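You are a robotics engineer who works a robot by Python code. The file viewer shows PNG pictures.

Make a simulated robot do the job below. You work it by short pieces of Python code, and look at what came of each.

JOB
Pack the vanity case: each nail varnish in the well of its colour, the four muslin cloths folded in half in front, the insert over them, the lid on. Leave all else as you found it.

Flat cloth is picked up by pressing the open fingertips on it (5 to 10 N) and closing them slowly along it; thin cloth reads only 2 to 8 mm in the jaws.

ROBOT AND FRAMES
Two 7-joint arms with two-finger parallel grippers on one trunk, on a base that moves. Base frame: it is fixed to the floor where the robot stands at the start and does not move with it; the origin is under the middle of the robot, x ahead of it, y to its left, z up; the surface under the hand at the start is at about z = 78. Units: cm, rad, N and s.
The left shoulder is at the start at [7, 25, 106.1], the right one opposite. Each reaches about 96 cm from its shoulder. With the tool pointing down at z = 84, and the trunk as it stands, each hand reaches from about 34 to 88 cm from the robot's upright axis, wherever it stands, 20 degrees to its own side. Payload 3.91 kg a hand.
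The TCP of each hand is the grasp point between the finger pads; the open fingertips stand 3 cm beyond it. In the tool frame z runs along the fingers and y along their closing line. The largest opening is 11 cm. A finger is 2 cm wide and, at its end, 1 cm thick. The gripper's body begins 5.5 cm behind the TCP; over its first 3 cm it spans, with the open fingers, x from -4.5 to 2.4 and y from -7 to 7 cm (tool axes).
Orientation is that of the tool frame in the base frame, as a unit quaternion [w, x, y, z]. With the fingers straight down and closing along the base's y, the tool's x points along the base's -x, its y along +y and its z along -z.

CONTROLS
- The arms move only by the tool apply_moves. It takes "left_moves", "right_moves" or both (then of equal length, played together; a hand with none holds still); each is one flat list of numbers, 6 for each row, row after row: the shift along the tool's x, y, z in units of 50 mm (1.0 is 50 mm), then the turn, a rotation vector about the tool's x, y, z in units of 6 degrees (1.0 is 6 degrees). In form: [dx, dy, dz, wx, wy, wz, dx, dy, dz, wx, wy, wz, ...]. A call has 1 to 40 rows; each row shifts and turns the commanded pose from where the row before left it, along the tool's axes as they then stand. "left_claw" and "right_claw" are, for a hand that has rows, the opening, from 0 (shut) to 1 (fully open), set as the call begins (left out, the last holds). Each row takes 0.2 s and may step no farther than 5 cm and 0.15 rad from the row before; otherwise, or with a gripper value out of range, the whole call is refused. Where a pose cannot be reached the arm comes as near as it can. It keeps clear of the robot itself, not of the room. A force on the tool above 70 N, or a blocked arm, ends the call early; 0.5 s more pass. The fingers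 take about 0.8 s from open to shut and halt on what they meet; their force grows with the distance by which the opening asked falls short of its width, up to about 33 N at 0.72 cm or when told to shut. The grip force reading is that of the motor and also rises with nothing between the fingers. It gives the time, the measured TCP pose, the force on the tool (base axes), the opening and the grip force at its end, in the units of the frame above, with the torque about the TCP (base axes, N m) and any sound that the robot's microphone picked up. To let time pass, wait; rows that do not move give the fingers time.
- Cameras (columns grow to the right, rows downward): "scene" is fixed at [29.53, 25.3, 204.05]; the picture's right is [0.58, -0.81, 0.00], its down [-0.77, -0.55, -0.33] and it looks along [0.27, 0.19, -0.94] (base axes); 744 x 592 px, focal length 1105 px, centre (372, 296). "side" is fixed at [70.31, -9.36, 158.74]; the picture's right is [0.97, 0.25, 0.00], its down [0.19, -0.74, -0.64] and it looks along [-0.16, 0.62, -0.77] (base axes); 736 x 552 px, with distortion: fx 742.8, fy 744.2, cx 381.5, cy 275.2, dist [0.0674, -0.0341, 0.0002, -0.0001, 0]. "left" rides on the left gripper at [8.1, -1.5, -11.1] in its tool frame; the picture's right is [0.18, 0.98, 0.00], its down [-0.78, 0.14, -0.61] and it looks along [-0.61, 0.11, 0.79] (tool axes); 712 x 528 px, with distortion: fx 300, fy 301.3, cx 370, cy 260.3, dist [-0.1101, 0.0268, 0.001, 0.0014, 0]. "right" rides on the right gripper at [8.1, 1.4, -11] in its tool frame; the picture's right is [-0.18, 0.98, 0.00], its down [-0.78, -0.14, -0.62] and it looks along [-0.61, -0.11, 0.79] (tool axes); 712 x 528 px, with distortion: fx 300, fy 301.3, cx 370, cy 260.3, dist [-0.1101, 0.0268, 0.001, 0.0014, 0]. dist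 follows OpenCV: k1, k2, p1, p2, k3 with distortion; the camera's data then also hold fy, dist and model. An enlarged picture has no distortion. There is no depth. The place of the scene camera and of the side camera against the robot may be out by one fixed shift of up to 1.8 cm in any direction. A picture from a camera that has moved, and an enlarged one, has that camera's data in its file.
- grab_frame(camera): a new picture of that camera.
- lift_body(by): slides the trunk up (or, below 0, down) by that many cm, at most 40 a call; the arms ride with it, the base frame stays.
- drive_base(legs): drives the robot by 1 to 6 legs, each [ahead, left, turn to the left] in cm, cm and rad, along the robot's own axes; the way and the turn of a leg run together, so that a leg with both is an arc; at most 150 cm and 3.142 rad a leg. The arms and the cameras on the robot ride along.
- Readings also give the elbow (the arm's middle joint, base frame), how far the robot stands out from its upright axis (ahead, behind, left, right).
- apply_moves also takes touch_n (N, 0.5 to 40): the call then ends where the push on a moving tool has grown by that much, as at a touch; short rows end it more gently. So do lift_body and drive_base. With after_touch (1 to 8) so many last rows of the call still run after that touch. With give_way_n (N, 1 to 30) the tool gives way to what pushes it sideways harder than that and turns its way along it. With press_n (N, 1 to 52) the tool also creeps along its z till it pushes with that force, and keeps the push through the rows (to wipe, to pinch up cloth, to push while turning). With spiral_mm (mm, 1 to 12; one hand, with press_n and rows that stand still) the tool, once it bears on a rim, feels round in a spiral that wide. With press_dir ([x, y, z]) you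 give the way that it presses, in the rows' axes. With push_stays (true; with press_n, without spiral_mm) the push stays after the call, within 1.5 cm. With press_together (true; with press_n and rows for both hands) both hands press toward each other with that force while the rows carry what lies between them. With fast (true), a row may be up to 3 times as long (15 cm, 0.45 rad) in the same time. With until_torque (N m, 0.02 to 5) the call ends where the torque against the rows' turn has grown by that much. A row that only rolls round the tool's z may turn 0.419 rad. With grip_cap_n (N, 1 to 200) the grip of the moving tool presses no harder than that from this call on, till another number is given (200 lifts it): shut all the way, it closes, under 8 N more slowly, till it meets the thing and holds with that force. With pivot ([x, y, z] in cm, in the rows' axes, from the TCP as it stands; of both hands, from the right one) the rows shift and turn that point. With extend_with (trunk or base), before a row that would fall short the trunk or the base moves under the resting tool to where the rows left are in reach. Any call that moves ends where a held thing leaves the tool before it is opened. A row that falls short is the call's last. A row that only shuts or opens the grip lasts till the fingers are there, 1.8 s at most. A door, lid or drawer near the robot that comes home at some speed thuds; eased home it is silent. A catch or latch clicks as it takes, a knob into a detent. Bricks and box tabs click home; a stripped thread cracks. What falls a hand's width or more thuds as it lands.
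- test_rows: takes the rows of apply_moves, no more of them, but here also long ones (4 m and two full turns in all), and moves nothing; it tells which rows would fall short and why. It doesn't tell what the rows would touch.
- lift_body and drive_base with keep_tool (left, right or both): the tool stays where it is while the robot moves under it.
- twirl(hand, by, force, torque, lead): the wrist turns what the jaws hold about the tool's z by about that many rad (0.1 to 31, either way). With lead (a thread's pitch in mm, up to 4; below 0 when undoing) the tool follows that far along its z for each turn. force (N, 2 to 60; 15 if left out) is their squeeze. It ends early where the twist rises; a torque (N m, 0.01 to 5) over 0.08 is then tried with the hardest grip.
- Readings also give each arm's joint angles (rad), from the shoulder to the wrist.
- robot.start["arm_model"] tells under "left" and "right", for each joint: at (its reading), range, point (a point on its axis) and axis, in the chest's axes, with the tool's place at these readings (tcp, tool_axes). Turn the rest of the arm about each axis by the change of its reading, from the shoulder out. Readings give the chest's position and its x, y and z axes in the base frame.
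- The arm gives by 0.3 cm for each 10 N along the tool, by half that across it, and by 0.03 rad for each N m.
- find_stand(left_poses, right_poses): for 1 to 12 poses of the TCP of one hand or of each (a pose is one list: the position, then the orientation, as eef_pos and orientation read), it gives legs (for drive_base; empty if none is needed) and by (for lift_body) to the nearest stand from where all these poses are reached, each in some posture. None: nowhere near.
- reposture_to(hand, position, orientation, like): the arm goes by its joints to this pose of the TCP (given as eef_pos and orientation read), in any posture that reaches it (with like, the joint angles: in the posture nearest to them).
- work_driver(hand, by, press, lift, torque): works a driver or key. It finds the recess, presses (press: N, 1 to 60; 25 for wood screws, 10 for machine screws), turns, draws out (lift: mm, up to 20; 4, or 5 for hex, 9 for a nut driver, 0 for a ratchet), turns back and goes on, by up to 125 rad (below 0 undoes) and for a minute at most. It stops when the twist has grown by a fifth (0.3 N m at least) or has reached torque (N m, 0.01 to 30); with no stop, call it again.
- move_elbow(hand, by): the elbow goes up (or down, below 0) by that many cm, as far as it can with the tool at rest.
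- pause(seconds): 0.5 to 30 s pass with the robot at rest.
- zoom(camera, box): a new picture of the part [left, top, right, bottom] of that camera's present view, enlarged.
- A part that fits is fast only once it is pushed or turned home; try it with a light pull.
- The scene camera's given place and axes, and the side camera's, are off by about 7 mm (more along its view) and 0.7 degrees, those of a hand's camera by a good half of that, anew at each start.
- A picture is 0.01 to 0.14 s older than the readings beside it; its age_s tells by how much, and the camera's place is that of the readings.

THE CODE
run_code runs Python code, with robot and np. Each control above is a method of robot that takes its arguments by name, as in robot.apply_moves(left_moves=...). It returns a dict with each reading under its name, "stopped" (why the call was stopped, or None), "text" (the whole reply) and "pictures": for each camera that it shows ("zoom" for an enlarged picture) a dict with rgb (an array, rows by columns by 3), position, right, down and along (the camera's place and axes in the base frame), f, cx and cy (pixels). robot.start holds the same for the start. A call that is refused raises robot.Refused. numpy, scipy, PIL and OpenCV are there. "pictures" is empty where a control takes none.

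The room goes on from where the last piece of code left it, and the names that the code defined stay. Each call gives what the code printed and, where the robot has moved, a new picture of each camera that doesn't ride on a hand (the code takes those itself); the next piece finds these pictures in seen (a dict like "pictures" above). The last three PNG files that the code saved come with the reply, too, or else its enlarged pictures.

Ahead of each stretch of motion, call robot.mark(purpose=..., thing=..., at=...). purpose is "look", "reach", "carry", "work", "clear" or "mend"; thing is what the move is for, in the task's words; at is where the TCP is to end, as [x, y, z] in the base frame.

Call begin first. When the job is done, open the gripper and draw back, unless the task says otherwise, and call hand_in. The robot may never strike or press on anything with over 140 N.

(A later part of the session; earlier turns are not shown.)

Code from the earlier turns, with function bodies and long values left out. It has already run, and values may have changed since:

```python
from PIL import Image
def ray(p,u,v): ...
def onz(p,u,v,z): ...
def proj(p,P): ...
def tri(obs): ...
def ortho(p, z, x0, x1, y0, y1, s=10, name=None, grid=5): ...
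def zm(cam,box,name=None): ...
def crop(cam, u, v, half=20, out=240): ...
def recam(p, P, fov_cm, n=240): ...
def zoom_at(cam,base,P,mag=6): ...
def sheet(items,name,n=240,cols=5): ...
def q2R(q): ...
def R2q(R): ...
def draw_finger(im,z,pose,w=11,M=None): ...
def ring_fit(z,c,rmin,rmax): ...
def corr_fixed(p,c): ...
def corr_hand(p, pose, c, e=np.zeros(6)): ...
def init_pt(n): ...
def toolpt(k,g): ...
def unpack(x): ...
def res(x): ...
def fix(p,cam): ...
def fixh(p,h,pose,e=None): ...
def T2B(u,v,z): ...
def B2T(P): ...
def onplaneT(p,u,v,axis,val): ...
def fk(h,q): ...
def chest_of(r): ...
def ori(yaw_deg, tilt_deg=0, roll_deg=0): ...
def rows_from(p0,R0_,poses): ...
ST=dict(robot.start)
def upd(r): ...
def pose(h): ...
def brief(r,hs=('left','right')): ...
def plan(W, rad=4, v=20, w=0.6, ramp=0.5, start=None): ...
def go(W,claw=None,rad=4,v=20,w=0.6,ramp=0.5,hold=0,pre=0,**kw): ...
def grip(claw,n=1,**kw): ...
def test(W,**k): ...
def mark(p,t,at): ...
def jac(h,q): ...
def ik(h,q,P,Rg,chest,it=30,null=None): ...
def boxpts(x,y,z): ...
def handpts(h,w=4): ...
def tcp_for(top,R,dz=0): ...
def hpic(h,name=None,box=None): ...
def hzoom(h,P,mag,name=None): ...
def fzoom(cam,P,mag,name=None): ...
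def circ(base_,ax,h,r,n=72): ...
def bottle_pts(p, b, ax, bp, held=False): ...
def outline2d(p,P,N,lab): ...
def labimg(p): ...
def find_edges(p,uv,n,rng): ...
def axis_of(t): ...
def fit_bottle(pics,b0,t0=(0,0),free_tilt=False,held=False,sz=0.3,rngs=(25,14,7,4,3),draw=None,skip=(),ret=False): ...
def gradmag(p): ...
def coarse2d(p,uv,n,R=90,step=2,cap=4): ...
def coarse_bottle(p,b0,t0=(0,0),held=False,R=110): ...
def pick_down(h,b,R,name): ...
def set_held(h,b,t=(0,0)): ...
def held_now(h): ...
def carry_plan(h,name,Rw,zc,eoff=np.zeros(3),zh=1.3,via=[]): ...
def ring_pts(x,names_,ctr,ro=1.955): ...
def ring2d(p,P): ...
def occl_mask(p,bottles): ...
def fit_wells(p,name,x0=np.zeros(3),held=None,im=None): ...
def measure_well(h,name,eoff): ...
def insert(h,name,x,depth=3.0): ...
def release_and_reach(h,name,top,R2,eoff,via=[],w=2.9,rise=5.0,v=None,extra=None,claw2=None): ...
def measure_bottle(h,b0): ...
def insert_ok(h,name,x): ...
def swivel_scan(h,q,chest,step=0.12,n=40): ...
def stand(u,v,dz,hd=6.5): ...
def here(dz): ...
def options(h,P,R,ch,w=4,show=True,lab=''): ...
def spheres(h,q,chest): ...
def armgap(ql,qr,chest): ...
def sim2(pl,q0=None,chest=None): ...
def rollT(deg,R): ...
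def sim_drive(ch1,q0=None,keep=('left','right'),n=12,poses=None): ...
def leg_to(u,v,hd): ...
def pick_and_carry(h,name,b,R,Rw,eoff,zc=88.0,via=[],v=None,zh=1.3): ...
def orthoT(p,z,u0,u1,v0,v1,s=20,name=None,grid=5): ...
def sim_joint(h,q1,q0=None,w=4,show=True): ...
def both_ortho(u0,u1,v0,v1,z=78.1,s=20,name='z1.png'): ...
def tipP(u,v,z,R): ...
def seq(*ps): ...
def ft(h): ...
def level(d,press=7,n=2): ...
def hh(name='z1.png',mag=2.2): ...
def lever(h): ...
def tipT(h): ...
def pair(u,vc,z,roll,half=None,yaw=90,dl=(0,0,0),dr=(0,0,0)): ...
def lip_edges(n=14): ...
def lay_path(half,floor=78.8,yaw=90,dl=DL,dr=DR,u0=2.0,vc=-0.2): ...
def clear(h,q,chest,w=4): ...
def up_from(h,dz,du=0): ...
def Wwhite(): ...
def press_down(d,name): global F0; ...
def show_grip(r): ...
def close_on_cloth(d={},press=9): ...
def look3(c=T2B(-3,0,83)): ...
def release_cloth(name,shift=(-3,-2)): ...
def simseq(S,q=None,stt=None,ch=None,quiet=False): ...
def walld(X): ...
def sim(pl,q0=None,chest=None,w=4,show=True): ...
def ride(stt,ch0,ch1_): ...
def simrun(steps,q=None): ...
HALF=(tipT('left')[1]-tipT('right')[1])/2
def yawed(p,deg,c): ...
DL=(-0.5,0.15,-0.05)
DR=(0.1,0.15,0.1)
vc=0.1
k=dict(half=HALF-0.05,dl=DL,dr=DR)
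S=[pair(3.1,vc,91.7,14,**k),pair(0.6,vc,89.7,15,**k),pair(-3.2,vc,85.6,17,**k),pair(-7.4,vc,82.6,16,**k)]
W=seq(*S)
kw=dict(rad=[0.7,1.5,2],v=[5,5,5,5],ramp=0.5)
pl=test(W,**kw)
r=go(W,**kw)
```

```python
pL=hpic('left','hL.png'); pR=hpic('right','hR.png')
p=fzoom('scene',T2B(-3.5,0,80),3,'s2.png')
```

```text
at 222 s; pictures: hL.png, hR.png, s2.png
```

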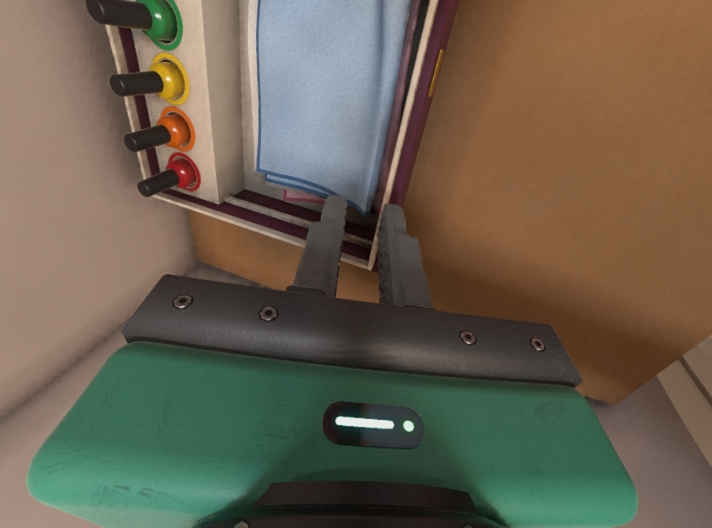

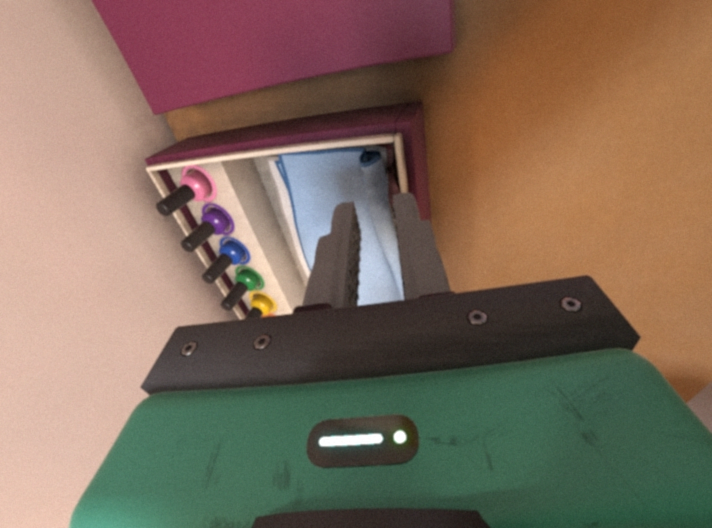

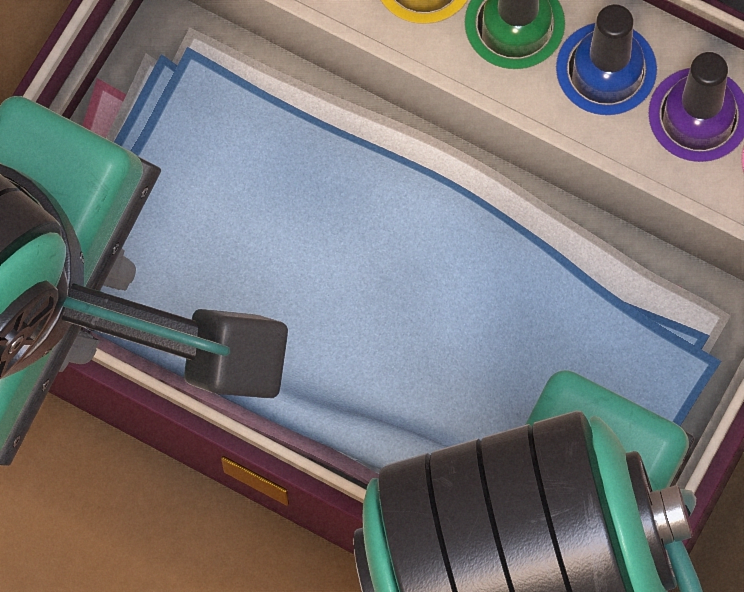

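```python
def two(L,Rr):
    # each (u,v,ztip,yaw,roll)
    o={}
    for h,a in (('left',L),('right',Rr)):
        R=rollT(a[4],ori(a[3])); o[h]=(tipP(a[0],a[1],a[2],R),R)
    return o
for st in [(-70.7,-50,31.1,-12),(-70.7,-46,31.1,-15),(-70.7,-53,31.1,-8),(-73,-50,31.1,-12)]:
    print('=====',st)
    simrun([('turn',[two((-17,7,94,45,10),(-20,-14,94,45,10)),two((-21,4,94,0,5),(-25,-16,94,0,5)),two((-24,0,94,-30,3),(-29,-18,94,-30,3))]),
        ('drive',st),
        ('down',[two((-28.6,-60,88,-90,0),(-29.6,-79,88,-90,0)),two((-28.6,-62.8,79.3,-90,0),(-29.6,-81.3,79.3,-90,0))]),
        ('lift',[two((-28.6,-62.8,82.3,-90,0),(-29.6,-81.3,82.3,-90,0)),two((-27,-60.8,91.5,-90,14),(-27,-79.3,91.5,-90,14)),two((-25,-57.8,97,-90,20),(-25,-76.3,97,-90,20))]),
        ('drive',(-70.7,-16.1,31.1,16)),
        ('lay',[pair(-12,-3,98,20,9.25,-90),pair(2.3,1,97.8,15,9.25,-90),pair(2.3,1,93,15,9.25,-90)]),
        ('lay2',[pair(3.1,1,91.7,14,9.25,-90),pair(0.6,1,89.7,15,9.25,-90),pair(-3.2,1,85.6,17,9.25,-90),pair(-7.4,1,82.6,16,9.25,-90)])])
```

```text
===== (-70.7, -50, 31.1, -12)
turn
l e0.000 arm -3.5 wrist 16.1 hand 16.3 low 93.5 elb [-49.  26. 105.] J2min 0.07 J3 0.90 J4 1.62..1.89 J6 1.87 J7 1.75
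r e0.021 arm 27.4 wrist 26.6 hand 22.1 low 91.7 elb [-64. -25. 100.] J2min -0.37 J3 0.58 J4 1.63..2.09 J6 1.98 J7 0.80
arm gap min 4.1 end 4.5
drive (-70.7, -50, 31.1, -12) [array([-23., -57.,  97.]), array([-35., -71.,  97.])] [np.float64(26.9), np.float64(13.5)]
down
l e0.000 arm 21.1 wrist 21.1 hand 21.0 low 96.8 elb [-35. -26. 104.] J2min 0.27 J3 1.19 J4 1.59..1.89 J6 1.86 J7 0.31
r e0.018 arm 2.6 wrist 1.5 hand 2.5 low 92.7 elb [-63. -66.  99.] J2min -0.37 J3 0.24 J4 1.62..2.08 J6 1.98 J7 1.12
arm gap min 2.2 end 2.3
lift
l e0.000 arm 21.1 wrist 21.1 hand 21.0 low 97.0 elb [-30. -22. 108.] J2min 0.28 J3 1.20 J4 1.60..2.08 J6 1.89 J7 0.13
r e0.000 arm 2.6 wrist 1.5 hand 2.5 low 92.7 elb [-63. -64. 100.] J2min -0.37 J3 0.11 J4 1.63..2.02 J6 1.79 J7 1.20
arm gap min 2.3 end 2.4
drive (-70.7, -16.1, 31.1, 16) [array([-28.,  -2., 100.]), array([-19., -18., 100.])] [np.float64(-5.3), np.float64(34.5)]
lay
l e0.000 arm -6.8 wrist 12.7 hand 8.1 low 101.7 elb [-37.  25. 117.] J2min 0.31 J3 1.17 J4 1.04..2.07 J6 1.87 J7 1.09
r e0.000 arm 13.2 wrist 12.9 hand 8.1 low 93.5 elb [-37. -22. 109.] J2min -0.37 J3 0.20 J4 1.05..2.01 J6 1.78 J7 1.94
arm gap min 1.9 end 2.4
lay2
l e0.000 arm -6.5 wrist 12.3 hand 7.8 low 99.3 elb [-44.  29. 112.] J2min 0.29 J3 1.17 J4 1.01..1.28 J6 1.27 J7 1.10
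r e0.000 arm 12.8 wrist 12.5 hand 7.8 low 96.2 elb [-47. -23. 103.] J2min -0.36 J3 0.13 J4 1.01..1.22 J6 1.50 J7 1.98
arm gap min 2.4 end 2.4
===== (-70.7, -46, 31.1, -15)
turn
l e0.000 arm -3.5 wrist 16.1 hand 16.3 low 93.5 elb [-49.  26. 105.] J2min 0.07 J3 0.90 J4 1.62..1.89 J6 1.87 J7 1.75
r e0.021 arm 27.4 wrist 26.6 hand 22.1 low 91.7 elb [-64. -25. 100.] J2min -0.37 J3 0.58 J4 1.63..2.09 J6 1.98 J7 0.80
arm gap min 4.1 end 4.5
drive (-70.7, -46, 31.1, -15) [array([-23., -56.,  97.]), array([-36., -69.,  97.])] [np.float64(28.4), np.float64(15.7)]
down
l e0.000 arm 21.1 wrist 21.1 hand 21.0 low 96.8 elb [-33. -26. 104.] J2min 0.23 J3 1.17 J4 1.53..1.89 J6 1.86 J7 0.31
r e0.018 arm 2.6 wrist 1.5 hand 2.5 low 93.0 elb [-62. -63. 100.] J2min -0.37 J3 0.24 J4 1.56..2.08 J6 1.98 J7 1.05
arm gap min 2.0 end 2.3
lift
l e0.000 arm 21.1 wrist 21.2 hand 21.0 low 97.1 elb [-28. -22. 108.] J2min 0.23 J3 1.19 J4 1.54..2.02 J6 1.91 J7 0.10
r e0.000 arm 2.6 wrist 1.5 hand 2.5 low 93.0 elb [-62. -61. 101.] J2min -0.37 J3 0.15 J4 1.57..1.98 J6 1.79 J7 1.12
arm gap min 2.3 end 2.4
drive (-70.7, -16.1, 31.1, 16) [array([-26.,  -3., 100.]), array([-17., -19., 100.])] [np.float64(-3.6), np.float64(32.2)]
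lay
l e0.000 arm -6.8 wrist 12.7 hand 8.1 low 101.6 elb [-37.  25. 118.] J2min 0.31 J3 1.18 J4 1.04..2.02 J6 1.89 J7 1.09
r e0.000 arm 13.2 wrist 12.9 hand 8.1 low 93.8 elb [-37. -22. 109.] J2min -0.37 J3 0.19 J4 1.05..1.97 J6 1.78 J7 1.94
arm gap min 1.8 end 2.4
lay2
l e0.000 arm -6.6 wrist 12.3 hand 7.8 low 99.3 elb [-44.  29. 112.] J2min 0.29 J3 1.17 J4 1.01..1.28 J6 1.27 J7 1.10
r e0.000 arm 12.8 wrist 12.5 hand 7.8 low 96.2 elb [-47. -23. 103.] J2min -0.36 J3 0.13 J4 1.01..1.22 J6 1.50 J7 1.98
arm gap min 2.4 end 2.4
===== (-70.7, -53, 31.1, -8)
turn
l e0.000 arm -3.5 wrist 16.1 hand 16.3 low 93.5 elb [-49.  26. 105.] J2min 0.07 J3 0.90 J4 1.62..1.89 J6 1.87 J7 1.75
r e0.021 arm 27.4 wrist 26.6 hand 22.1 low 91.7 elb [-64. -25. 100.] J2min -0.37 J3 0.58 J4 1.63..2.09 J6 1.98 J7 0.80
arm gap min 4.1 end 4.5
drive (-70.7, -53, 31.1, -8) [array([-22., -57.,  97.]), array([-34., -72.,  97.])] [np.float64(27.2), np.float64(10.9)]
down
l e0.000 arm 21.1 wrist 21.0 hand 21.0 low 96.8 elb [-36. -27. 104.] J2min 0.28 J3 1.21 J4 1.60..1.89 J6 1.86 J7 0.31
r e0.018 arm 2.6 wrist 1.4 hand 2.5 low 92.5 elb [-64. -68.  99.] J2min -0.37 J3 0.24 J4 1.68..2.09 J6 1.98 J7 1.18
arm gap min 2.2 end 2.3
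lift
l e0.000 arm 21.1 wrist 21.0 hand 21.0 low 97.1 elb [-32. -22. 108.] J2min 0.28 J3 1.21 J4 1.62..2.09 J6 1.87 J7 0.18
r e0.000 arm 2.6 wrist 1.4 hand 2.5 low 92.5 elb [-63. -66. 100.] J2min -0.37 J3 0.11 J4 1.69..2.07 J6 1.78 J7 1.26
arm gap min 2.3 end 2.4
drive (-70.7, -16.1, 31.1, 16) [array([-28.,  -2., 100.]), array([-20., -19., 100.])] [np.float64(-5.6), np.float64(36.2)]
lay
l e0.000 arm -6.8 wrist 12.7 hand 8.1 low 101.8 elb [-37.  25. 117.] J2min 0.30 J3 1.19 J4 1.04..2.08 J6 1.85 J7 1.09
r e0.000 arm 13.2 wrist 12.9 hand 8.1 low 93.3 elb [-37. -22. 109.] J2min -0.37 J3 0.20 J4 1.05..2.06 J6 1.78 J7 1.94
arm gap min 2.0 end 2.4
lay2
l e0.000 arm -6.5 wrist 12.3 hand 7.8 low 99.3 elb [-44.  29. 112.] J2min 0.29 J3 1.16 J4 1.01..1.28 J6 1.27 J7 1.10
r e0.000 arm 12.8 wrist 12.5 hand 7.8 low 96.2 elb [-47. -23. 103.] J2min -0.36 J3 0.13 J4 1.01..1.22 J6 1.50 J7 1.98
arm gap min 2.4 end 2.4
===== (-73, -50, 31.1, -12)
turn
l e0.000 arm -3.5 wrist 16.1 hand 16.3 low 93.5 elb [-49.  26. 105.] J2min 0.07 J3 0.90 J4 1.62..1.89 J6 1.87 J7 1.75
r e0.021 arm 27.4 wrist 26.6 hand 22.1 low 91.7 elb [-64. -25. 100.] J2min -0.37 J3 0.58 J4 1.63..2.09 J6 1.98 J7 0.80
arm gap min 4.1 end 4.5
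drive (-73, -50, 31.1, -12) [array([-25., -57.,  97.]), array([-38., -71.,  97.])] [np.float64(26.9), np.float64(13.5)]
down
l e0.000 arm 21.1 wrist 21.0 hand 21.0 low 96.8 elb [-36. -27. 104.] J2min 0.27 J3 1.17 J4 1.54..1.89 J6 1.86 J7 0.31
r e0.018 arm 2.6 wrist 1.4 hand 2.5 low 93.0 elb [-64. -67. 100.] J2min -0.37 J3 0.24 J4 1.55..2.08 J6 1.98 J7 1.15
arm gap min 2.2 end 2.3
lift
l e0.000 arm 21.1 wrist 21.1 hand 21.0 low 97.4 elb [-31. -22. 109.] J2min 0.27 J3 1.17 J4 1.56..2.04 J6 1.86 J7 0.17
r e0.000 arm 2.6 wrist 1.5 hand 2.5 low 93.1 elb [-63. -64. 101.] J2min -0.37 J3 0.11 J4 1.57..1.95 J6 1.77 J7 1.22
arm gap min 2.3 end 2.4
drive (-70.7, -16.1, 31.1, 16) [array([-26.,  -1., 100.]), array([-17., -17., 100.])] [np.float64(-5.8), np.float64(32.4)]
lay
l e0.000 arm -6.8 wrist 12.7 hand 8.1 low 102.3 elb [-37.  25. 117.] J2min 0.30 J3 1.15 J4 1.04..2.03 J6 1.84 J7 1.09
r e0.000 arm 13.2 wrist 12.9 hand 8.1 low 93.9 elb [-37. -22. 109.] J2min -0.37 J3 0.19 J4 1.05..1.95 J6 1.77 J7 1.94
arm gap min 1.9 end 2.4
lay2
l e0.000 arm -6.5 wrist 12.3 hand 7.8 low 99.3 elb [-44.  29. 112.] J2min 0.29 J3 1.16 J4 1.01..1.28 J6 1.27 J7 1.11
r e0.000 arm 12.8 wrist 12.5 hand 7.8 low 96.2 elb [-47. -23. 103.] J2min -0.36 J3 0.13 J4 1.01..1.22 J6 1.50 J7 1.98
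arm gap min 2.4 end 2.4
at 222 s; pictures: none, as the robot has not moved
```

```python
for st,st2 in [((-70.7,-50,31.1,-12),(-70.7,-26,31.1,24)),((-74,-48,31.1,-10),(-70.7,-28,31.1,22)),((-74,-46,31.1,-18),(-70.7,-28,31.1,26))]:
    print('=====',st)
    simrun([('drive',st),
        ('down',[two((-22,-56,88,0,8),(-24,-75,88,0,8)),two((-28,-61,84,-75,2),(-29,-79.5,84,-75,2)),two((-28.6,-62.8,79.3,-90,0),(-29.6,-81.3,79.3,-90,0))]),
        ('lift',[two((-28.6,-62.8,82.3,-90,0),(-29.6,-81.3,82.3,-90,0)),two((-26,-60.8,91.5,-90,14),(-27,-79.3,91.5,-90,14)),two((-23,-57.8,97,-90,23),(-24,-76.3,97,-90,23))]),
        ('drive',st2),
        ('lay',[pair(-12,-3,98,20,9.25,-90),pair(2.3,1,97.8,15,9.25,-90),pair(2.3,1,93,15,9.25,-90)]),
        ('lay2',[pair(3.1,1,91.7,14,9.25,-90),pair(0.6,1,89.7,15,9.25,-90),pair(-3.2,1,85.6,17,9.25,-90),pair(-7.4,1,82.6,16,9.25,-90)])])
```

```text
===== (-70.7, -50, 31.1, -12)
drive (-70.7, -50, 31.1, -12) [array([ -9., -56.,  93.]), array([-18., -75.,  93.])] [np.float64(23.7), np.float64(-0.8)]
down
l e0.000 arm 21.1 wrist 21.1 hand 18.3 low 93.3 elb [-34. -26. 104.] J2min 0.07 J3 1.21 J4 1.59..1.82 J6 1.78 J7 1.75
r e0.000 arm -0.6 wrist 1.5 hand 2.5 low 91.8 elb [-62. -64. 100.] J2min -0.37 J3 0.58 J4 1.62..1.74 J6 1.79 J7 1.07
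arm gap min 2.2 end 2.3
lift
l e0.000 arm 21.1 wrist 21.1 hand 21.0 low 97.5 elb [-29. -22. 109.] J2min 0.28 J3 1.22 J4 1.60..2.06 J6 1.85 J7 0.11
r e0.000 arm 2.6 wrist 1.5 hand 2.5 low 93.3 elb [-63. -64. 100.] J2min -0.37 J3 0.16 J4 1.63..2.02 J6 1.75 J7 1.21
arm gap min 2.2 end 2.2
drive (-70.7, -26, 31.1, 24) [array([-28.,  -5., 100.]), array([-18., -21., 100.])] [np.float64(0.9), np.float64(33.6)]
lay
l e0.000 arm -4.2 wrist 13.1 hand 8.1 low 102.9 elb [-40.  16. 120.] J2min 0.19 J3 1.21 J4 0.76..2.05 J6 1.83 J7 1.35
r e0.000 arm 13.2 wrist 12.7 hand 8.1 low 93.5 elb [-35. -27. 111.] J2min -0.37 J3 0.23 J4 0.94..2.01 J6 1.75 J7 2.10
arm gap min 1.6 end 2.4
lay2
l e0.000 arm 1.5 wrist 12.7 hand 7.8 low 99.3 elb [-48.  21. 114.] J2min 0.17 J3 1.21 J4 0.72..1.08 J6 1.18 J7 1.37
r e0.000 arm 12.8 wrist 12.3 hand 7.8 low 97.5 elb [-44. -29. 104.] J2min -0.36 J3 0.13 J4 0.91..1.11 J6 1.48 J7 2.16
arm gap min 2.4 end 2.4
===== (-74, -48, 31.1, -10)
drive (-74, -48, 31.1, -10) [array([-12., -52.,  93.]), array([-21., -71.,  93.])] [np.float64(26.9), np.float64(2.2)]
down
l e0.000 arm 21.1 wrist 21.0 hand 21.0 low 93.6 elb [-37. -27. 105.] J2min 0.07 J3 1.21 J4 1.44..1.69 J6 1.75 J7 1.75
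r e0.000 arm 2.4 wrist 1.5 hand 2.5 low 92.3 elb [-62. -63. 101.] J2min -0.37 J3 0.58 J4 1.54..1.66 J6 1.78 J7 1.04
arm gap min 2.2 end 2.3
lift
l e0.000 arm 21.1 wrist 21.0 hand 21.0 low 97.5 elb [-31. -21. 110.] J2min 0.20 J3 1.22 J4 1.46..1.92 J6 1.80 J7 0.19
r e0.000 arm 2.6 wrist 1.5 hand 2.5 low 93.8 elb [-63. -62. 101.] J2min -0.37 J3 0.27 J4 1.56..1.95 J6 1.74 J7 1.17
arm gap min 2.2 end 2.2
drive (-70.7, -28, 31.1, 22) [array([-23., -10., 100.]), array([-14., -26., 100.])] [np.float64(5.4), np.float64(30.4)]
lay
l e0.000 arm -3.3 wrist 13.1 hand 8.1 low 103.7 elb [-40.  16. 120.] J2min 0.27 J3 1.21 J4 0.80..1.92 J6 1.78 J7 1.36
r e0.000 arm 13.2 wrist 12.6 hand 8.1 low 94.0 elb [-34. -29. 113.] J2min -0.37 J3 0.29 J4 0.81..1.94 J6 1.74 J7 2.17
arm gap min 1.8 end 2.4
lay2
l e0.000 arm 2.1 wrist 12.7 hand 7.8 low 99.3 elb [-48.  20. 114.] J2min 0.25 J3 1.19 J4 0.76..1.10 J6 1.18 J7 1.38
r e0.000 arm 12.8 wrist 12.2 hand 7.8 low 98.7 elb [-43. -31. 106.] J2min -0.37 J3 0.22 J4 0.76..0.99 J6 1.43 J7 2.24
arm gap min 2.4 end 2.4
===== (-74, -46, 31.1, -18)
drive (-74, -46, 31.1, -18) [array([-13., -59.,  93.]), array([-24., -76.,  93.])] [np.float64(27.7), np.float64(3.5)]
down
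l e0.000 arm 21.1 wrist 21.1 hand 20.6 low 93.5 elb [-34. -26. 105.] J2min 0.07 J3 1.13 J4 1.51..1.75 J6 1.77 J7 1.75
r e0.000 arm 2.6 wrist 1.5 hand 2.5 low 93.4 elb [-62. -63. 102.] J2min -0.37 J3 0.58 J4 1.41..1.62 J6 1.75 J7 1.05
arm gap min 2.2 end 2.3
lift
l e0.000 arm 21.1 wrist 21.1 hand 21.0 low 97.5 elb [-29. -22. 110.] J2min 0.29 J3 1.14 J4 1.52..1.98 J6 1.84 J7 0.12
r e0.000 arm 2.6 wrist 1.5 hand 2.5 low 94.4 elb [-63. -62. 101.] J2min -0.37 J3 0.16 J4 1.43..1.83 J6 1.72 J7 1.18
arm gap min 2.3 end 2.3
drive (-70.7, -28, 31.1, 26) [array([-27.,  -2., 100.]), array([-15., -16., 100.])] [np.float64(1.6), np.float64(29.7)]
lay
l e0.000 arm -2.3 wrist 13.2 hand 8.1 low 103.2 elb [-40.  13. 121.] J2min 0.14 J3 1.14 J4 0.66..1.98 J6 1.82 J7 1.44
r e0.000 arm 13.2 wrist 12.6 hand 8.1 low 94.5 elb [-34. -28. 111.] J2min -0.37 J3 0.22 J4 0.93..1.83 J6 1.75 J7 2.13
arm gap min 1.2 end 2.4
lay2
l e0.000 arm 3.9 wrist 12.8 hand 7.8 low 99.3 elb [-48.  19. 114.] J2min 0.11 J3 1.19 J4 0.61..1.02 J6 1.16 J7 1.46
r e0.000 arm 12.8 wrist 12.2 hand 7.8 low 97.8 elb [-44. -30. 105.] J2min -0.36 J3 0.12 J4 0.89..1.08 J6 1.47 J7 2.19
arm gap min 2.4 end 2.4
at 222 s; pictures: none, as the robot has not moved
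```

```python
def simfrom(ch,q,stt,steps,show=True):
    q={h:np.array(q[h]) for h in q}
    for s in steps:
        if s[0]=='drive':
            c1=stand(*s[1]); stt=ride(stt,ch,c1); ch=c1; print('drive',s[1],[B2T(stt[h][0]).round(0) for h in stt],[round(float(clear(h,q[h],ch)['arm']),1) for h in q])
        else:
            pl=plan(seq(*s[1]),start=stt); print(s[0]); q2=sim(pl,q,ch); sim2(pl,q,ch); q=q2; stt=s[1][-1]
    return q
PK=(-73,-47,31.1,-13); ch=stand(*PK)
HV=two((-28.6,-62.8,84,-90,0),(-29.6,-80.8,84,-90,0))
opt={}
for h in HV:
    opt[h]=options(h,*HV[h],ch)
    for q,c in opt[h][:14]: print('  ',q.round(2),c['elbow'].round(0),round(float(c['arm']),1),round(float(c['low']),1))
```

```text
left J4 1.59 J3 -2.52..-0.31 J2 -0.06..-0.34 elb [-22. -42. 136.] [-58. -41. 100.] hand 21.0
   [ 1.58 -0.06 -2.52  1.59  1.57 -0.62  0.41] [-22. -42. 136.] 21.1 101.5
   [ 1.54  0.   -2.45  1.59  1.5  -0.7   0.4 ] [-21. -40. 134.] 21.1 101.5
   [ 1.49  0.06 -2.37  1.59  1.44 -0.77  0.39] [-21. -38. 133.] 21.1 101.5
   [ 1.43  0.11 -2.28  1.59  1.38 -0.85  0.37] [-20. -36. 131.] 21.1 101.5
   [ 1.38  0.15 -2.2   1.59  1.32 -0.93  0.35] [-20. -35. 129.] 21.1 101.5
   [ 1.31  0.19 -2.11  1.59  1.26 -1.01  0.32] [-21. -33. 126.] 21.1 101.5
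   [ 1.25  0.23 -2.02  1.59  1.21 -1.08  0.29] [-21. -31. 124.] 21.1 101.5
   [ 1.18  0.25 -1.93  1.59  1.15 -1.15  0.26] [-22. -30. 122.] 21.1 101.5
   [ 1.11  0.28 -1.84  1.59  1.1  -1.22  0.23] [-23. -29. 120.] 21.1 101.5
   [ 1.04  0.29 -1.75  1.59  1.04 -1.28  0.19] [-24. -28. 118.] 21.1 101.5
   [ 0.97  0.3  -1.65  1.59  0.99 -1.34  0.15] [-25. -27. 115.] 21.1 101.5
   [ 0.9   0.3  -1.56  1.59  0.93 -1.4   0.11] [-26. -27. 113.] 21.1 101.5
   [ 0.83  0.3  -1.47  1.59  0.87 -1.46  0.06] [-28. -26. 111.] 21.1 101.5
   [ 0.76  0.29 -1.38  1.59  0.81 -1.51  0.01] [-30. -26. 109.] 21.1 101.5
 right J4 1.63 J3 -0.28..0.15 J2 0.07..-0.34 elb [-66. -79.  99.] [-62. -64. 100.] hand 3.0
   [ 0.22  0.07 -0.28  1.63  0.13 -1.83  1.52] [-66. -79.  99.] 3.0 91.8
   [ 0.2   0.   -0.2   1.63  0.05 -1.83  1.44] [-66. -76.  98.] 3.1 91.6
   [ 0.19 -0.06 -0.14  1.63 -0.04 -1.83  1.37] [-65. -73.  98.] 3.1 91.6
   [ 0.18 -0.13 -0.07  1.63 -0.12 -1.83  1.29] [-65. -71.  99.] 3.1 91.8
   [ 0.18 -0.2   0.    1.63 -0.21 -1.81  1.21] [-64. -68.  99.] 3.1 92.2
   [ 0.18 -0.27  0.08  1.63 -0.29 -1.8   1.14] [-63. -66. 100.] 3.1 92.8
   [ 0.19 -0.34  0.15  1.63 -0.37 -1.77  1.07] [-62. -64. 100.] 3.1 93.6
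at 222 s; pictures: none, as the robot has not moved
```

```python
def pickq(h,P,R,ch,j2):
    g=options(h,P,R,ch,show=False); g=[(q,c) for q,c in g if abs(q[2])<1.3]
    return min(g,key=lambda x:abs(x[0][1]-j2))
for PK,LY in [((-73,-47,31.1,-13),(-70.7,-18,31.1,16)),((-75,-45,31.1,-16),(-70.7,-20,31.1,18))]:
    ch=stand(*PK); qs={}
    for h,j2 in (('left',0.03),('right',0.03)):
        q,c=pickq(h,*HV[h],ch,j2); qs[h]=q; print(h,q.round(2),c['elbow'].round(0),round(float(c['arm']),1))
    simfrom(ch,qs,HV,[('down',[two((-28.6,-62.8,79.3,-90,0),(-29.6,-81.3,79.3,-90,0))]),
        ('lift',[two((-28.6,-62.8,82.3,-90,0),(-29.6,-81.3,82.3,-90,0)),two((-26,-60.8,91.5,-90,14),(-27,-79.3,91.5,-90,14)),two((-23,-57.8,97,-90,23),(-24,-76.3,97,-90,23))]),
        ('drive',LY),
        ('lay',[pair(-12,-3,98,20,9.25,-90),pair(2.3,1,97.8,15,9.25,-90),pair(2.3,1,93,15,9.25,-90)]),
        ('lay2',[pair(3.1,1,91.7,14,9.25,-90),pair(0.6,1,89.7,15,9.25,-90),pair(-3.2,1,85.6,17,9.25,-90),pair(-7.4,1,82.6,16,9.25,-90)])])
```

```text
left [ 0.3   0.02 -0.72  1.59  0.21 -1.8  -0.49] [-46. -31.  99.] 21.1
right [ 0.2   0.   -0.2   1.63  0.05 -1.83  1.44] [-66. -76.  98.] 3.1
down
l e0.000 arm 21.1 wrist 20.6 hand 21.0 low 92.4 elb [-47. -31.  99.] J2min 0.02 J3 0.73 J4 1.48..1.57 J6 1.77 J7 0.50
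r e0.000 arm 2.6 wrist 1.3 hand 2.5 low 91.4 elb [-66. -76.  98.] J2min 0.01 J3 0.20 J4 1.52..1.61 J6 1.80 J7 1.44
arm gap min 1.9 end 2.3
lift
l e0.000 arm 21.1 wrist 20.6 hand 21.0 low 92.4 elb [-42. -26. 101.] J2min 0.02 J3 0.78 J4 1.50..1.96 J6 1.93 J7 0.50
r e0.000 arm 2.6 wrist 1.3 hand 2.5 low 91.4 elb [-64. -73.  99.] J2min -0.07 J3 0.25 J4 1.54..1.93 J6 1.79 J7 1.49
arm gap min 2.3 end 2.3
drive (-70.7, -18, 31.1, 16) [array([-23.,  -4., 100.]), array([-15., -20., 100.])] [7.3, 31.0]
lay
l e0.000 arm -0.9 wrist 13.0 hand 8.1 low 94.1 elb [-39.  19. 112.] J2min 0.17 J3 0.77 J4 1.04..1.96 J6 1.92 J7 1.30
r e0.000 arm 13.2 wrist 12.8 hand 8.1 low 91.8 elb [-36. -25. 110.] J2min -0.33 J3 0.30 J4 0.99..1.93 J6 1.78 J7 2.02
arm gap min 1.9 end 2.4
lay2
l e0.000 arm 0.9 wrist 12.6 hand 7.8 low 98.4 elb [-49.  22. 105.] J2min 0.18 J3 0.67 J4 1.00..1.28 J6 1.41 J7 1.31
r e0.000 arm 12.8 wrist 12.4 hand 7.8 low 96.3 elb [-46. -26. 103.] J2min -0.32 J3 0.23 J4 0.96..1.17 J6 1.50 J7 2.07
arm gap min 2.4 end 2.4
left [ 0.33  0.02 -0.68  1.54  0.23 -1.79 -0.48] [-46. -31. 100.] 21.1
right [ 0.31  0.06 -0.31  1.51  0.15 -1.79  1.49] [-66. -78. 100.] 3.1
down
l e0.000 arm 21.1 wrist 20.6 hand 21.0 low 92.9 elb [-47. -30. 100.] J2min 0.02 J3 0.69 J4 1.43..1.52 J6 1.76 J7 0.50
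r e0.000 arm 2.6 wrist 1.3 hand 2.5 low 92.8 elb [-66. -78. 100.] J2min 0.06 J3 0.32 J4 1.40..1.49 J6 1.77 J7 1.49
arm gap min 1.9 end 2.3
lift
l e0.000 arm 21.1 wrist 20.6 hand 21.0 low 92.9 elb [-42. -26. 101.] J2min 0.02 J3 0.74 J4 1.45..1.91 J6 1.92 J7 0.50
r e0.000 arm 2.6 wrist 1.3 hand 2.5 low 92.6 elb [-65. -75. 100.] J2min -0.00 J3 0.33 J4 1.42..1.82 J6 1.75 J7 1.55
arm gap min 2.3 end 2.3
drive (-70.7, -20, 31.1, 18) [array([-21.,  -2., 100.]), array([-12., -18., 100.])] [8.3, 27.9]
lay
l e0.000 arm 0.5 wrist 13.1 hand 8.1 low 94.6 elb [-40.  17. 113.] J2min 0.17 J3 0.74 J4 0.98..1.91 J6 1.91 J7 1.35
r e0.000 arm 13.2 wrist 12.7 hand 8.1 low 92.9 elb [-35. -27. 110.] J2min -0.28 J3 0.37 J4 0.98..1.82 J6 1.80 J7 2.10
arm gap min 1.7 end 2.4
lay2
l e0.000 arm 2.4 wrist 12.7 hand 7.8 low 98.9 elb [-49.  20. 106.] J2min 0.16 J3 0.68 J4 0.95..1.23 J6 1.39 J7 1.35
r e0.000 arm 12.8 wrist 12.3 hand 7.8 low 96.1 elb [-44. -29. 103.] J2min -0.27 J3 0.31 J4 0.95..1.16 J6 1.51 J7 2.16
arm gap min 2.4 end 2.4
at 222 s; pictures: none, as the robot has not moved
```

```python
def simq(ch,q,stt,steps):
    q={h:np.array(q[h]) for h in q}; m={h:dict(arm=1e9,j2=1e9,j6=0,j7=0,j4=9,e=0) for h in q}; gap=1e9
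    for s in steps:
        if s[0]=='drive':
            c1=stand(*s[1]); stt=ride(stt,ch,c1); ch=c1
            for h in q: m[h]['arm']=min(m[h]['arm'],clear(h,q[h],ch)['arm'])
        else:
            pl=plan(seq(*s[1]),start=stt)
            for i in range(len(pl['left'])):
                for h in q:
                    q[h],e=ik(h,q[h],*pl[h][i],ch); c=clear(h,q[h],ch); k=m[h]
                    if s[0].startswith('lay'): k['arm']=min(k['arm'],c['arm'])
                    k['j2']=min(k['j2'],q[h][1]); k['j6']=max(k['j6'],abs(q[h][5])); k['j7']=max(k['j7'],abs(q[h][6])); k['j4']=min(k['j4'],q[h][3]); k['e']=max(k['e'],e)
                gap=min(gap,armgap(q['left'],q['right'],ch))
            stt=s[1][-1]
    return ' | '.join(h[0]+' '+' '.join('%s %.2f'%kv for kv in m[h].items()) for h in m)+' gap %.1f'%gap
PK=(-75,-45,31.1,-16); ch=stand(*PK)
qs={h:pickq(h,*HV[h],ch,j2)[0] for h,j2 in (('left',-0.06),('right',0.06))}; print(qs)
LIFT=[two((-28.6,-62.8,82.3,-90,0),(-29.6,-81.3,82.3,-90,0)),two((-25,-61.3,91.5,-90,14),(-26,-79.8,91.5,-90,14)),two((-21,-59.8,97,-90,23),(-22,-78.3,97,-90,23))]
for v in (-18,-22,-26,-30):
  for hd in (10,16,22,28):
    LY=(-70.7,v,31.1,hd)
    print(v,hd,simq(ch,qs,HV,[('lift',LIFT),('drive',LY),
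        ('lay',[pair(-8,-3,98,20,9.25,-90),pair(2.3,1,97.8,15,9.25,-90),pair(2.3,1,93,15,9.25,-90)]),
        ('lay2',[pair(3.1,1,91.7,14,9.25,-90),pair(0.6,1,89.7,15,9.25,-90),pair(-3.2,1,85.6,17,9.25,-90),pair(-7.4,1,82.6,16,9.25,-90)])]))
```

```text
{'left': array([ 0.293, -0.036, -0.602,  1.538,  0.142, -1.8  , -0.557]), 'right': array([ 0.312,  0.057, -0.313,  1.511,  0.149, -1.794,  1.494])}
-18 10 l arm 1.31 j2 -0.03 j6 1.89 j7 1.32 j4 1.14 e 0.00 | r arm 12.80 j2 -0.36 j6 1.77 j7 2.13 j4 0.78 e 0.00 gap 2.0
-18 16 l arm 2.52 j2 -0.03 j6 1.89 j7 1.35 j4 1.00 e 0.00 | r arm 12.80 j2 -0.27 j6 1.77 j7 2.14 j4 0.96 e 0.00 gap 1.8
-18 22 l arm 3.48 j2 -0.03 j6 1.89 j7 1.39 j4 0.84 e 0.00 | r arm 12.80 j2 -0.20 j6 1.79 j7 2.14 j4 1.10 e 0.00 gap 1.5
-18 28 l arm 4.47 j2 -0.14 j6 1.89 j7 1.45 j4 0.63 e 0.00 | r arm 12.80 j2 -0.14 j6 1.82 j7 2.14 j4 1.23 e 0.00 gap 1.2
-22 10 l arm 3.13 j2 -0.03 j6 1.89 j7 1.37 j4 1.13 e 0.00 | r arm 12.80 j2 -0.37 j6 1.77 j7 2.29 j4 0.60 e 0.00 gap 2.0
-22 16 l arm 4.38 j2 -0.03 j6 1.89 j7 1.41 j4 0.99 e 0.00 | r arm 12.80 j2 -0.33 j6 1.77 j7 2.19 j4 0.82 e 0.00 gap 1.8
-22 22 l arm 5.41 j2 -0.03 j6 1.89 j7 1.45 j4 0.82 e 0.00 | r arm 12.80 j2 -0.25 j6 1.77 j7 2.19 j4 0.99 e 0.00 gap 1.5
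-22 28 l arm 6.52 j2 -0.09 j6 1.89 j7 1.51 j4 0.60 e 0.00 | r arm 12.80 j2 -0.18 j6 1.80 j7 2.19 j4 1.13 e 0.00 gap 1.2
-26 10 l arm 5.17 j2 -0.03 j6 1.89 j7 1.43 j4 1.10 e 0.00 | r arm 12.92 j2 -0.37 j6 1.77 j7 2.82 j4 0.33 e 0.00 gap 2.0
-26 16 l arm 6.39 j2 -0.03 j6 1.89 j7 1.47 j4 0.96 e 0.00 | r arm 12.80 j2 -0.37 j6 1.77 j7 2.28 j4 0.64 e 0.00 gap 1.8
-26 22 l arm 7.44 j2 -0.03 j6 1.89 j7 1.52 j4 0.79 e 0.00 | r arm 12.80 j2 -0.30 j6 1.77 j7 2.25 j4 0.85 e 0.00 gap 1.5
-26 28 l arm 8.61 j2 -0.06 j6 1.89 j7 1.58 j4 0.55 e 0.00 | r arm 12.80 j2 -0.23 j6 1.78 j7 2.25 j4 1.01 e 0.00 gap 1.2
-30 10 l arm 7.30 j2 -0.03 j6 1.89 j7 1.50 j4 1.05 e 0.00 | r arm 12.91 j2 -0.37 j6 1.77 j7 2.69 j4 0.33 e 0.16 gap 2.0
-30 16 l arm 8.46 j2 -0.03 j6 1.89 j7 1.54 j4 0.91 e 0.00 | r arm 12.80 j2 -0.37 j6 1.77 j7 2.60 j4 0.31 e 0.00 gap 1.8
-30 22 l arm 9.61 j2 -0.03 j6 1.89 j7 1.59 j4 0.73 e 0.00 | r arm 12.80 j2 -0.36 j6 1.77 j7 2.31 j4 0.66 e 0.00 gap 1.5
-30 28 l arm 10.82 j2 -0.04 j6 1.89 j7 1.66 j4 0.46 e 0.00 | r arm 12.80 j2 -0.28 j6 1.77 j7 2.30 j4 0.86 e 0.00 gap 1.2
at 222 s; pictures: none, as the robot has not moved
```

```python
PK=(-75,-44.5,31.1,-16); ch=stand(*PK)
sim_drive(ch,keep=())
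q0={h:np.array(ST[h+'_joint angles']) for h in('left','right')}
def sim_joint2(h,qa,qb,qo,ch,w=4,show=True):
    cp,cR=ch; o='left' if h=='right' else 'right'
    A=cp+cR@fk(h,qa)[0]; B=cp+cR@fk(h,qb)[0]; m={}; dev=0; zmin=1e9; g=1e9
    for t in np.linspace(0,1,21):
        q=qa+(qb-qa)*t; c=clear(h,q,ch,w); pc,Rc,_,_=fk(h,q); p=cp+cR@pc
        s=np.clip((p-A)@(B-A)/max((B-A)@(B-A),1e-6),0,1); dev=max(dev,np.linalg.norm(p-A-s*(B-A))); zmin=min(zmin,(cp+(pc+handpts(h,w)@Rc.T)@cR.T)[:,2].min())
        qq={h:q,o:qo}; g=min(g,armgap(qq['left'],qq['right'],ch))
        for k in('arm','wrist','hand','low'): m[k]=min(m.get(k,1e9),c[k])
        if show and round(t*20)%4==0: print('  ',B2T(p).round(0),c['elbow'].round(0),round(float(c['hand']),1))
    print({k:round(float(x),1) for k,x in m.items()},'dev %.1f lowest %.1f gap %.1f'%(dev,zmin,g))
HV=two((-28.6,-62.0,84,-90,0),(-29.6,-80.3,84,-90,0))
qs={h:pickq(h,*HV[h],ch,j2)[0] for h,j2 in (('left',-0.06),('right',0.12))}; print(qs,[clear(h,qs[h],ch) for h in qs])
print('right first'); sim_joint2('right',q0['right'],qs['right'],q0['left'],ch); sim_joint2('left',q0['left'],qs['left'],qs['right'],ch)
print('left first'); sim_joint2('left',q0['left'],qs['left'],q0['right'],ch,show=False); sim_joint2('right',q0['right'],qs['right'],qs['left'],ch,show=False)
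```

```text
left {'e': 0, 'el': array([-44., -28., 100.]), 'arm': np.float64(8.3), 'wrist': np.float64(16.2), 'hand': np.float64(17.3), 'low': np.float64(93.4)} [ 0.35  0.07 -0.34  1.63  0.12 -1.66  1.76]
right {'e': 0, 'el': array([-63., -78., 101.]), 'arm': np.float64(5.5), 'wrist': np.float64(12.6), 'hand': np.float64(7.7), 'low': np.float64(93.9)} [ 0.39  0.06 -0.59  1.63  0.08 -1.72 -0.82]
gap 4.3
{'left': array([ 0.253, -0.087, -0.528,  1.546,  0.058, -1.809, -0.632]), 'right': array([ 0.334,  0.118, -0.39 ,  1.511,  0.234, -1.781,  1.565])} [{'arm': np.float64(21.89599583211374), 'wrist': np.float64(21.20942621027714), 'hand': np.float64(21.800051995130744), 'low': np.float64(92.40221850391508), 'elbow': array([-50.217, -32.693,  99.202])}, {'arm': np.float64(2.4532643506559584), 'wrist': np.float64(2.3152991939024874), 'hand': np.float64(3.5003343309221577), 'low': np.float64(93.39022800442685), 'elbow': array([-66.186, -79.616, 100.19 ])}]
right first
   [-24. -73.  94.] [-63. -78. 101.] 7.7
   [-25. -74.  92.] [-64. -78. 101.] 8.0
   [-26. -76.  91.] [-65. -79. 101.] 6.7
   [-27. -77.  89.] [-65. -79. 100.] 4.6
   [-28. -79.  88.] [-66. -79. 100.] 4.4
   [-30. -80.  87.] [-66. -80. 100.] 3.5
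{'arm': 2.5, 'wrist': 2.3, 'hand': 3.5, 'low': 93.4} dev 0.3 lowest 84.0 gap 4.3
   [-14. -55.  93.] [-44. -28. 100.] 23.1
   [-17. -57.  92.] [-45. -29. 100.] 24.9
   [-20. -58.  90.] [-47. -30. 100.] 24.6
   [-23. -59.  89.] [-48. -31.  99.] 22.6
   [-26. -61.  88.] [-49. -32.  99.] 22.5
   [-29. -62.  87.] [-50. -33.  99.] 21.8
{'arm': 21.9, 'wrist': 21.2, 'hand': 21.8, 'low': 92.4} dev 0.7 lowest 84.0 gap 2.1
left first
{'arm': 21.9, 'wrist': 21.2, 'hand': 21.8, 'low': 92.4} dev 0.7 lowest 84.0 gap -1.1
{'arm': 2.5, 'wrist': 2.3, 'hand': 3.5, 'low': 93.4} dev 0.3 lowest 84.0 gap -1.1
at 222 s; pictures: none, as the robot has not moved
```

```python
mark('reach','grey muslin cloth',T2B(-24,-73,93.5))
leg=leg_to(-75,-44.5,-16); print(leg)
r=upd(robot.drive_base(legs=[leg])); brief(r)
print(B2T(np.r_[ST['robot x, y, heading'][:2],0]),np.degrees(ST['robot x, y, heading'][2]))
pL=hpic('left','hL.png'); pR=hpic('right','hR.png')
```

```text
[-1.03457840844913, -29.054327643150106, -0.5552526803190927]
stopped: None t 224.3
  left T [-13.34 -55.41  92.96] F [0.2, -0.3, 0.0] w 1.84 g 0.1 elbowT [-44.  -28.5 100.2] q [0.346, 0.065, -0.342, 1.63, 0.122, -1.658, 1.765]
  right T [-23.73 -73.16  93.05] F [0.0, -0.2, -0.7] w 1.86 g 0.1 elbowT [-63.  -78.3 100.8] q [0.389, 0.061, -0.588, 1.632, 0.082, -1.719, -0.822]
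[-74.916 -44.72    0.   ] -15.75633936609764
at 224 s; pictures: scene, side, hL.png, hR.png
```

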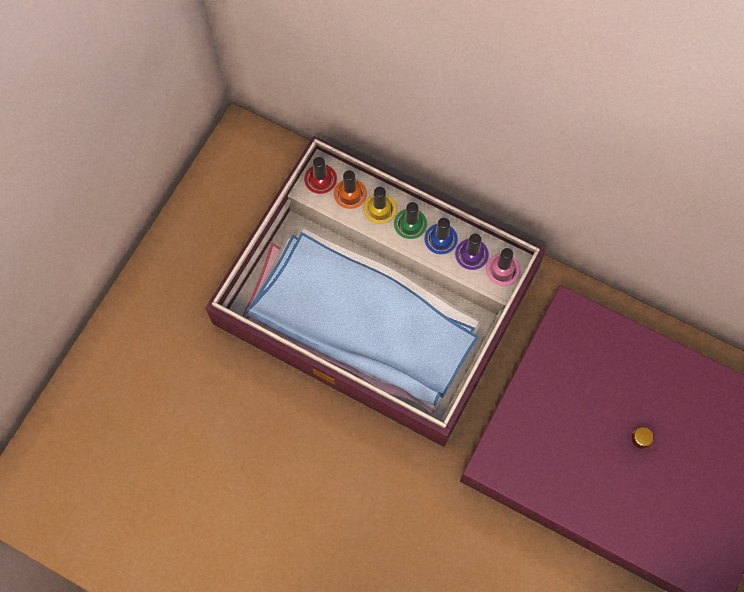

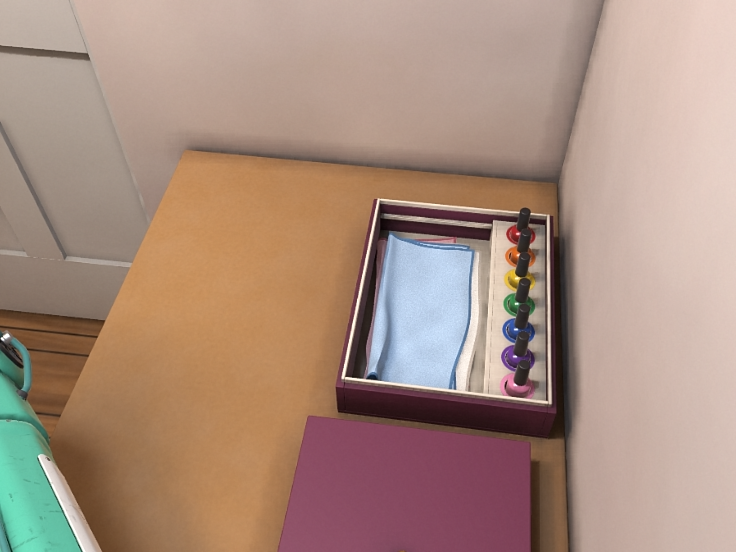

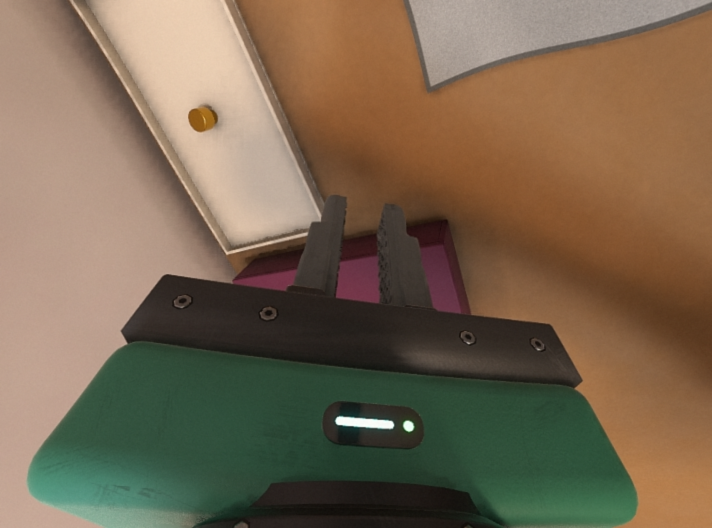

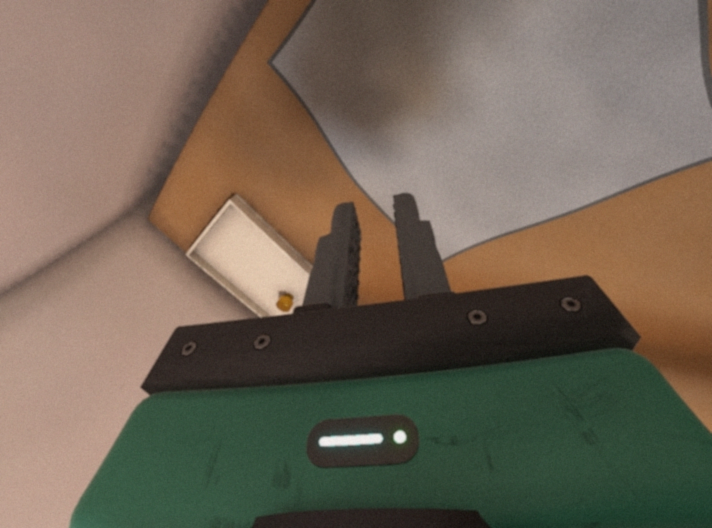

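```python
gL0,gR0=pL,pR
a=orthoT(pR,78.0,-46,-10,-92,-54,16); b=orthoT(pL,78.0,-46,-10,-92,-54,16)
Image.fromarray(np.hstack([a,b])).save('z1.png')
kL=hzoom('left',T2B(4.5,-66.3,80),5,'kL.png'); kR=hzoom('right',T2B(4.5,-66.3,80),5,'kR.png')
Image.fromarray(np.hstack([kL['rgb'],kR['rgb']])).save('z2.png')
iL=hzoom('left',T2B(4.5,-62,80),2,'iL.png'); iR=hzoom('right',T2B(4.5,-72,80),3,'iR.png')
Image.fromarray(np.hstack([iL['rgb'],iR['rgb']])).save('z3.png')
```

```text
at 224 s; pictures: iL.png, iR.png, z3.png
```

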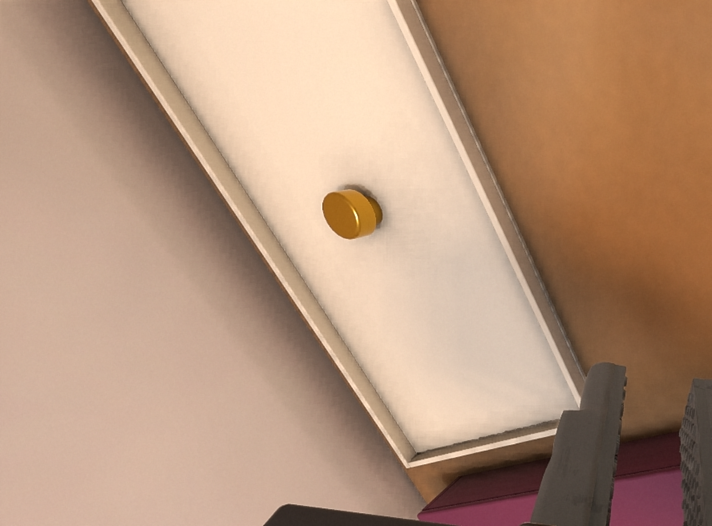

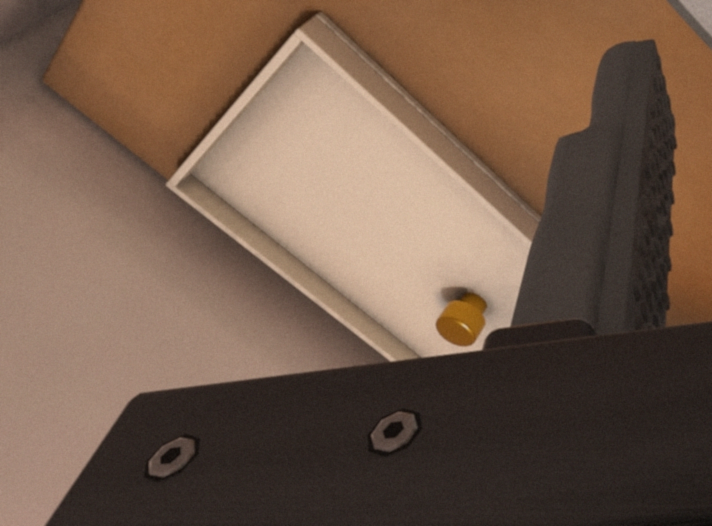

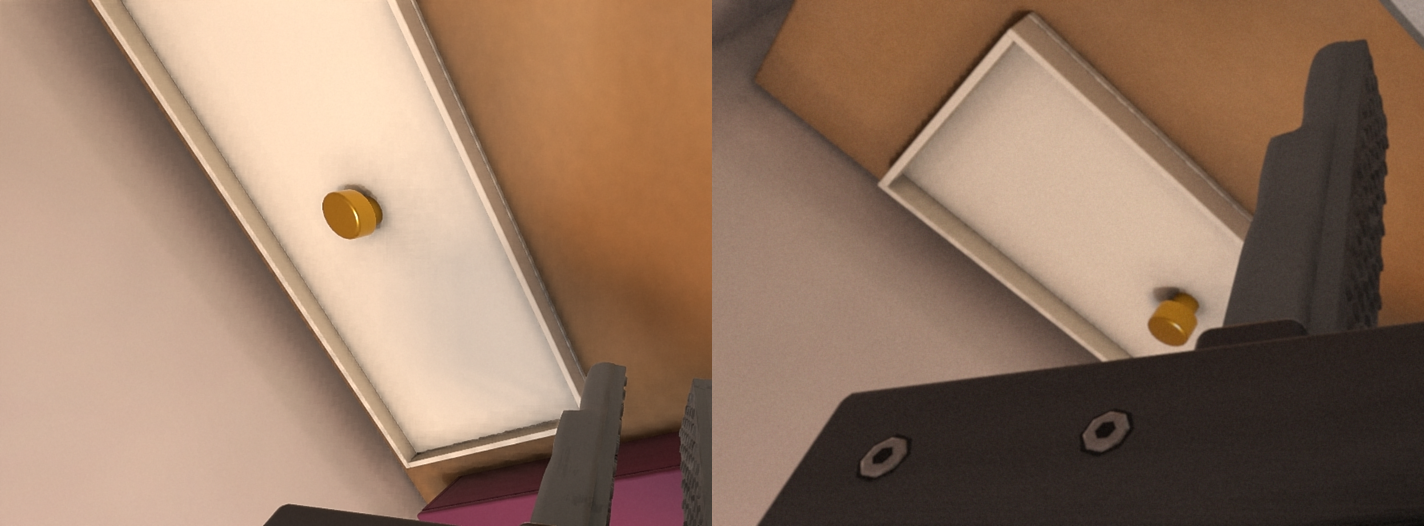

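```python
Image.fromarray(np.hstack([a,b])).save('z1.png')
Image.fromarray(np.hstack([kL['rgb'],kR['rgb']])).save('z2.png')
X,e=tri([(iL,341,216),(iR,456,331)]); print('knob top',B2T(X),e)
for z in (79.5,80,80.5):
    print(z,[B2T(onz(iL,*uv,z)).round(2) for uv in [(408,467)]],[B2T(onz(iR,*uv,z)).round(2) for uv in [(167,185),(299,29)]])
print('table corner',B2T(onz(iR,44,81,77.95)),'ins bottom NR',B2T(onz(iR,319,12,77.95)))
```

```text
knob top [  6.763 -65.824  78.383] [0.44, 0.44]
79.5 [array([ 11.87, -50.98,  79.5 ])] [array([ 12.01, -81.11,  79.5 ]), array([ -3.45, -81.1 ,  79.5 ])]
80 [array([ 11.23, -51.19,  80.  ])] [array([ 11.1 , -81.04,  80.  ]), array([ -4.04, -81.03,  80.  ])]
80.5 [array([ 10.59, -51.4 ,  80.5 ])] [array([ 10.18, -80.96,  80.5 ]), array([ -4.62, -80.95,  80.5 ])]
table corner [ 14.218 -88.565  77.95 ] ins bottom NR [ -3.235 -81.169  77.95 ]
at 224 s; pictures: z1.png, z2.png
```

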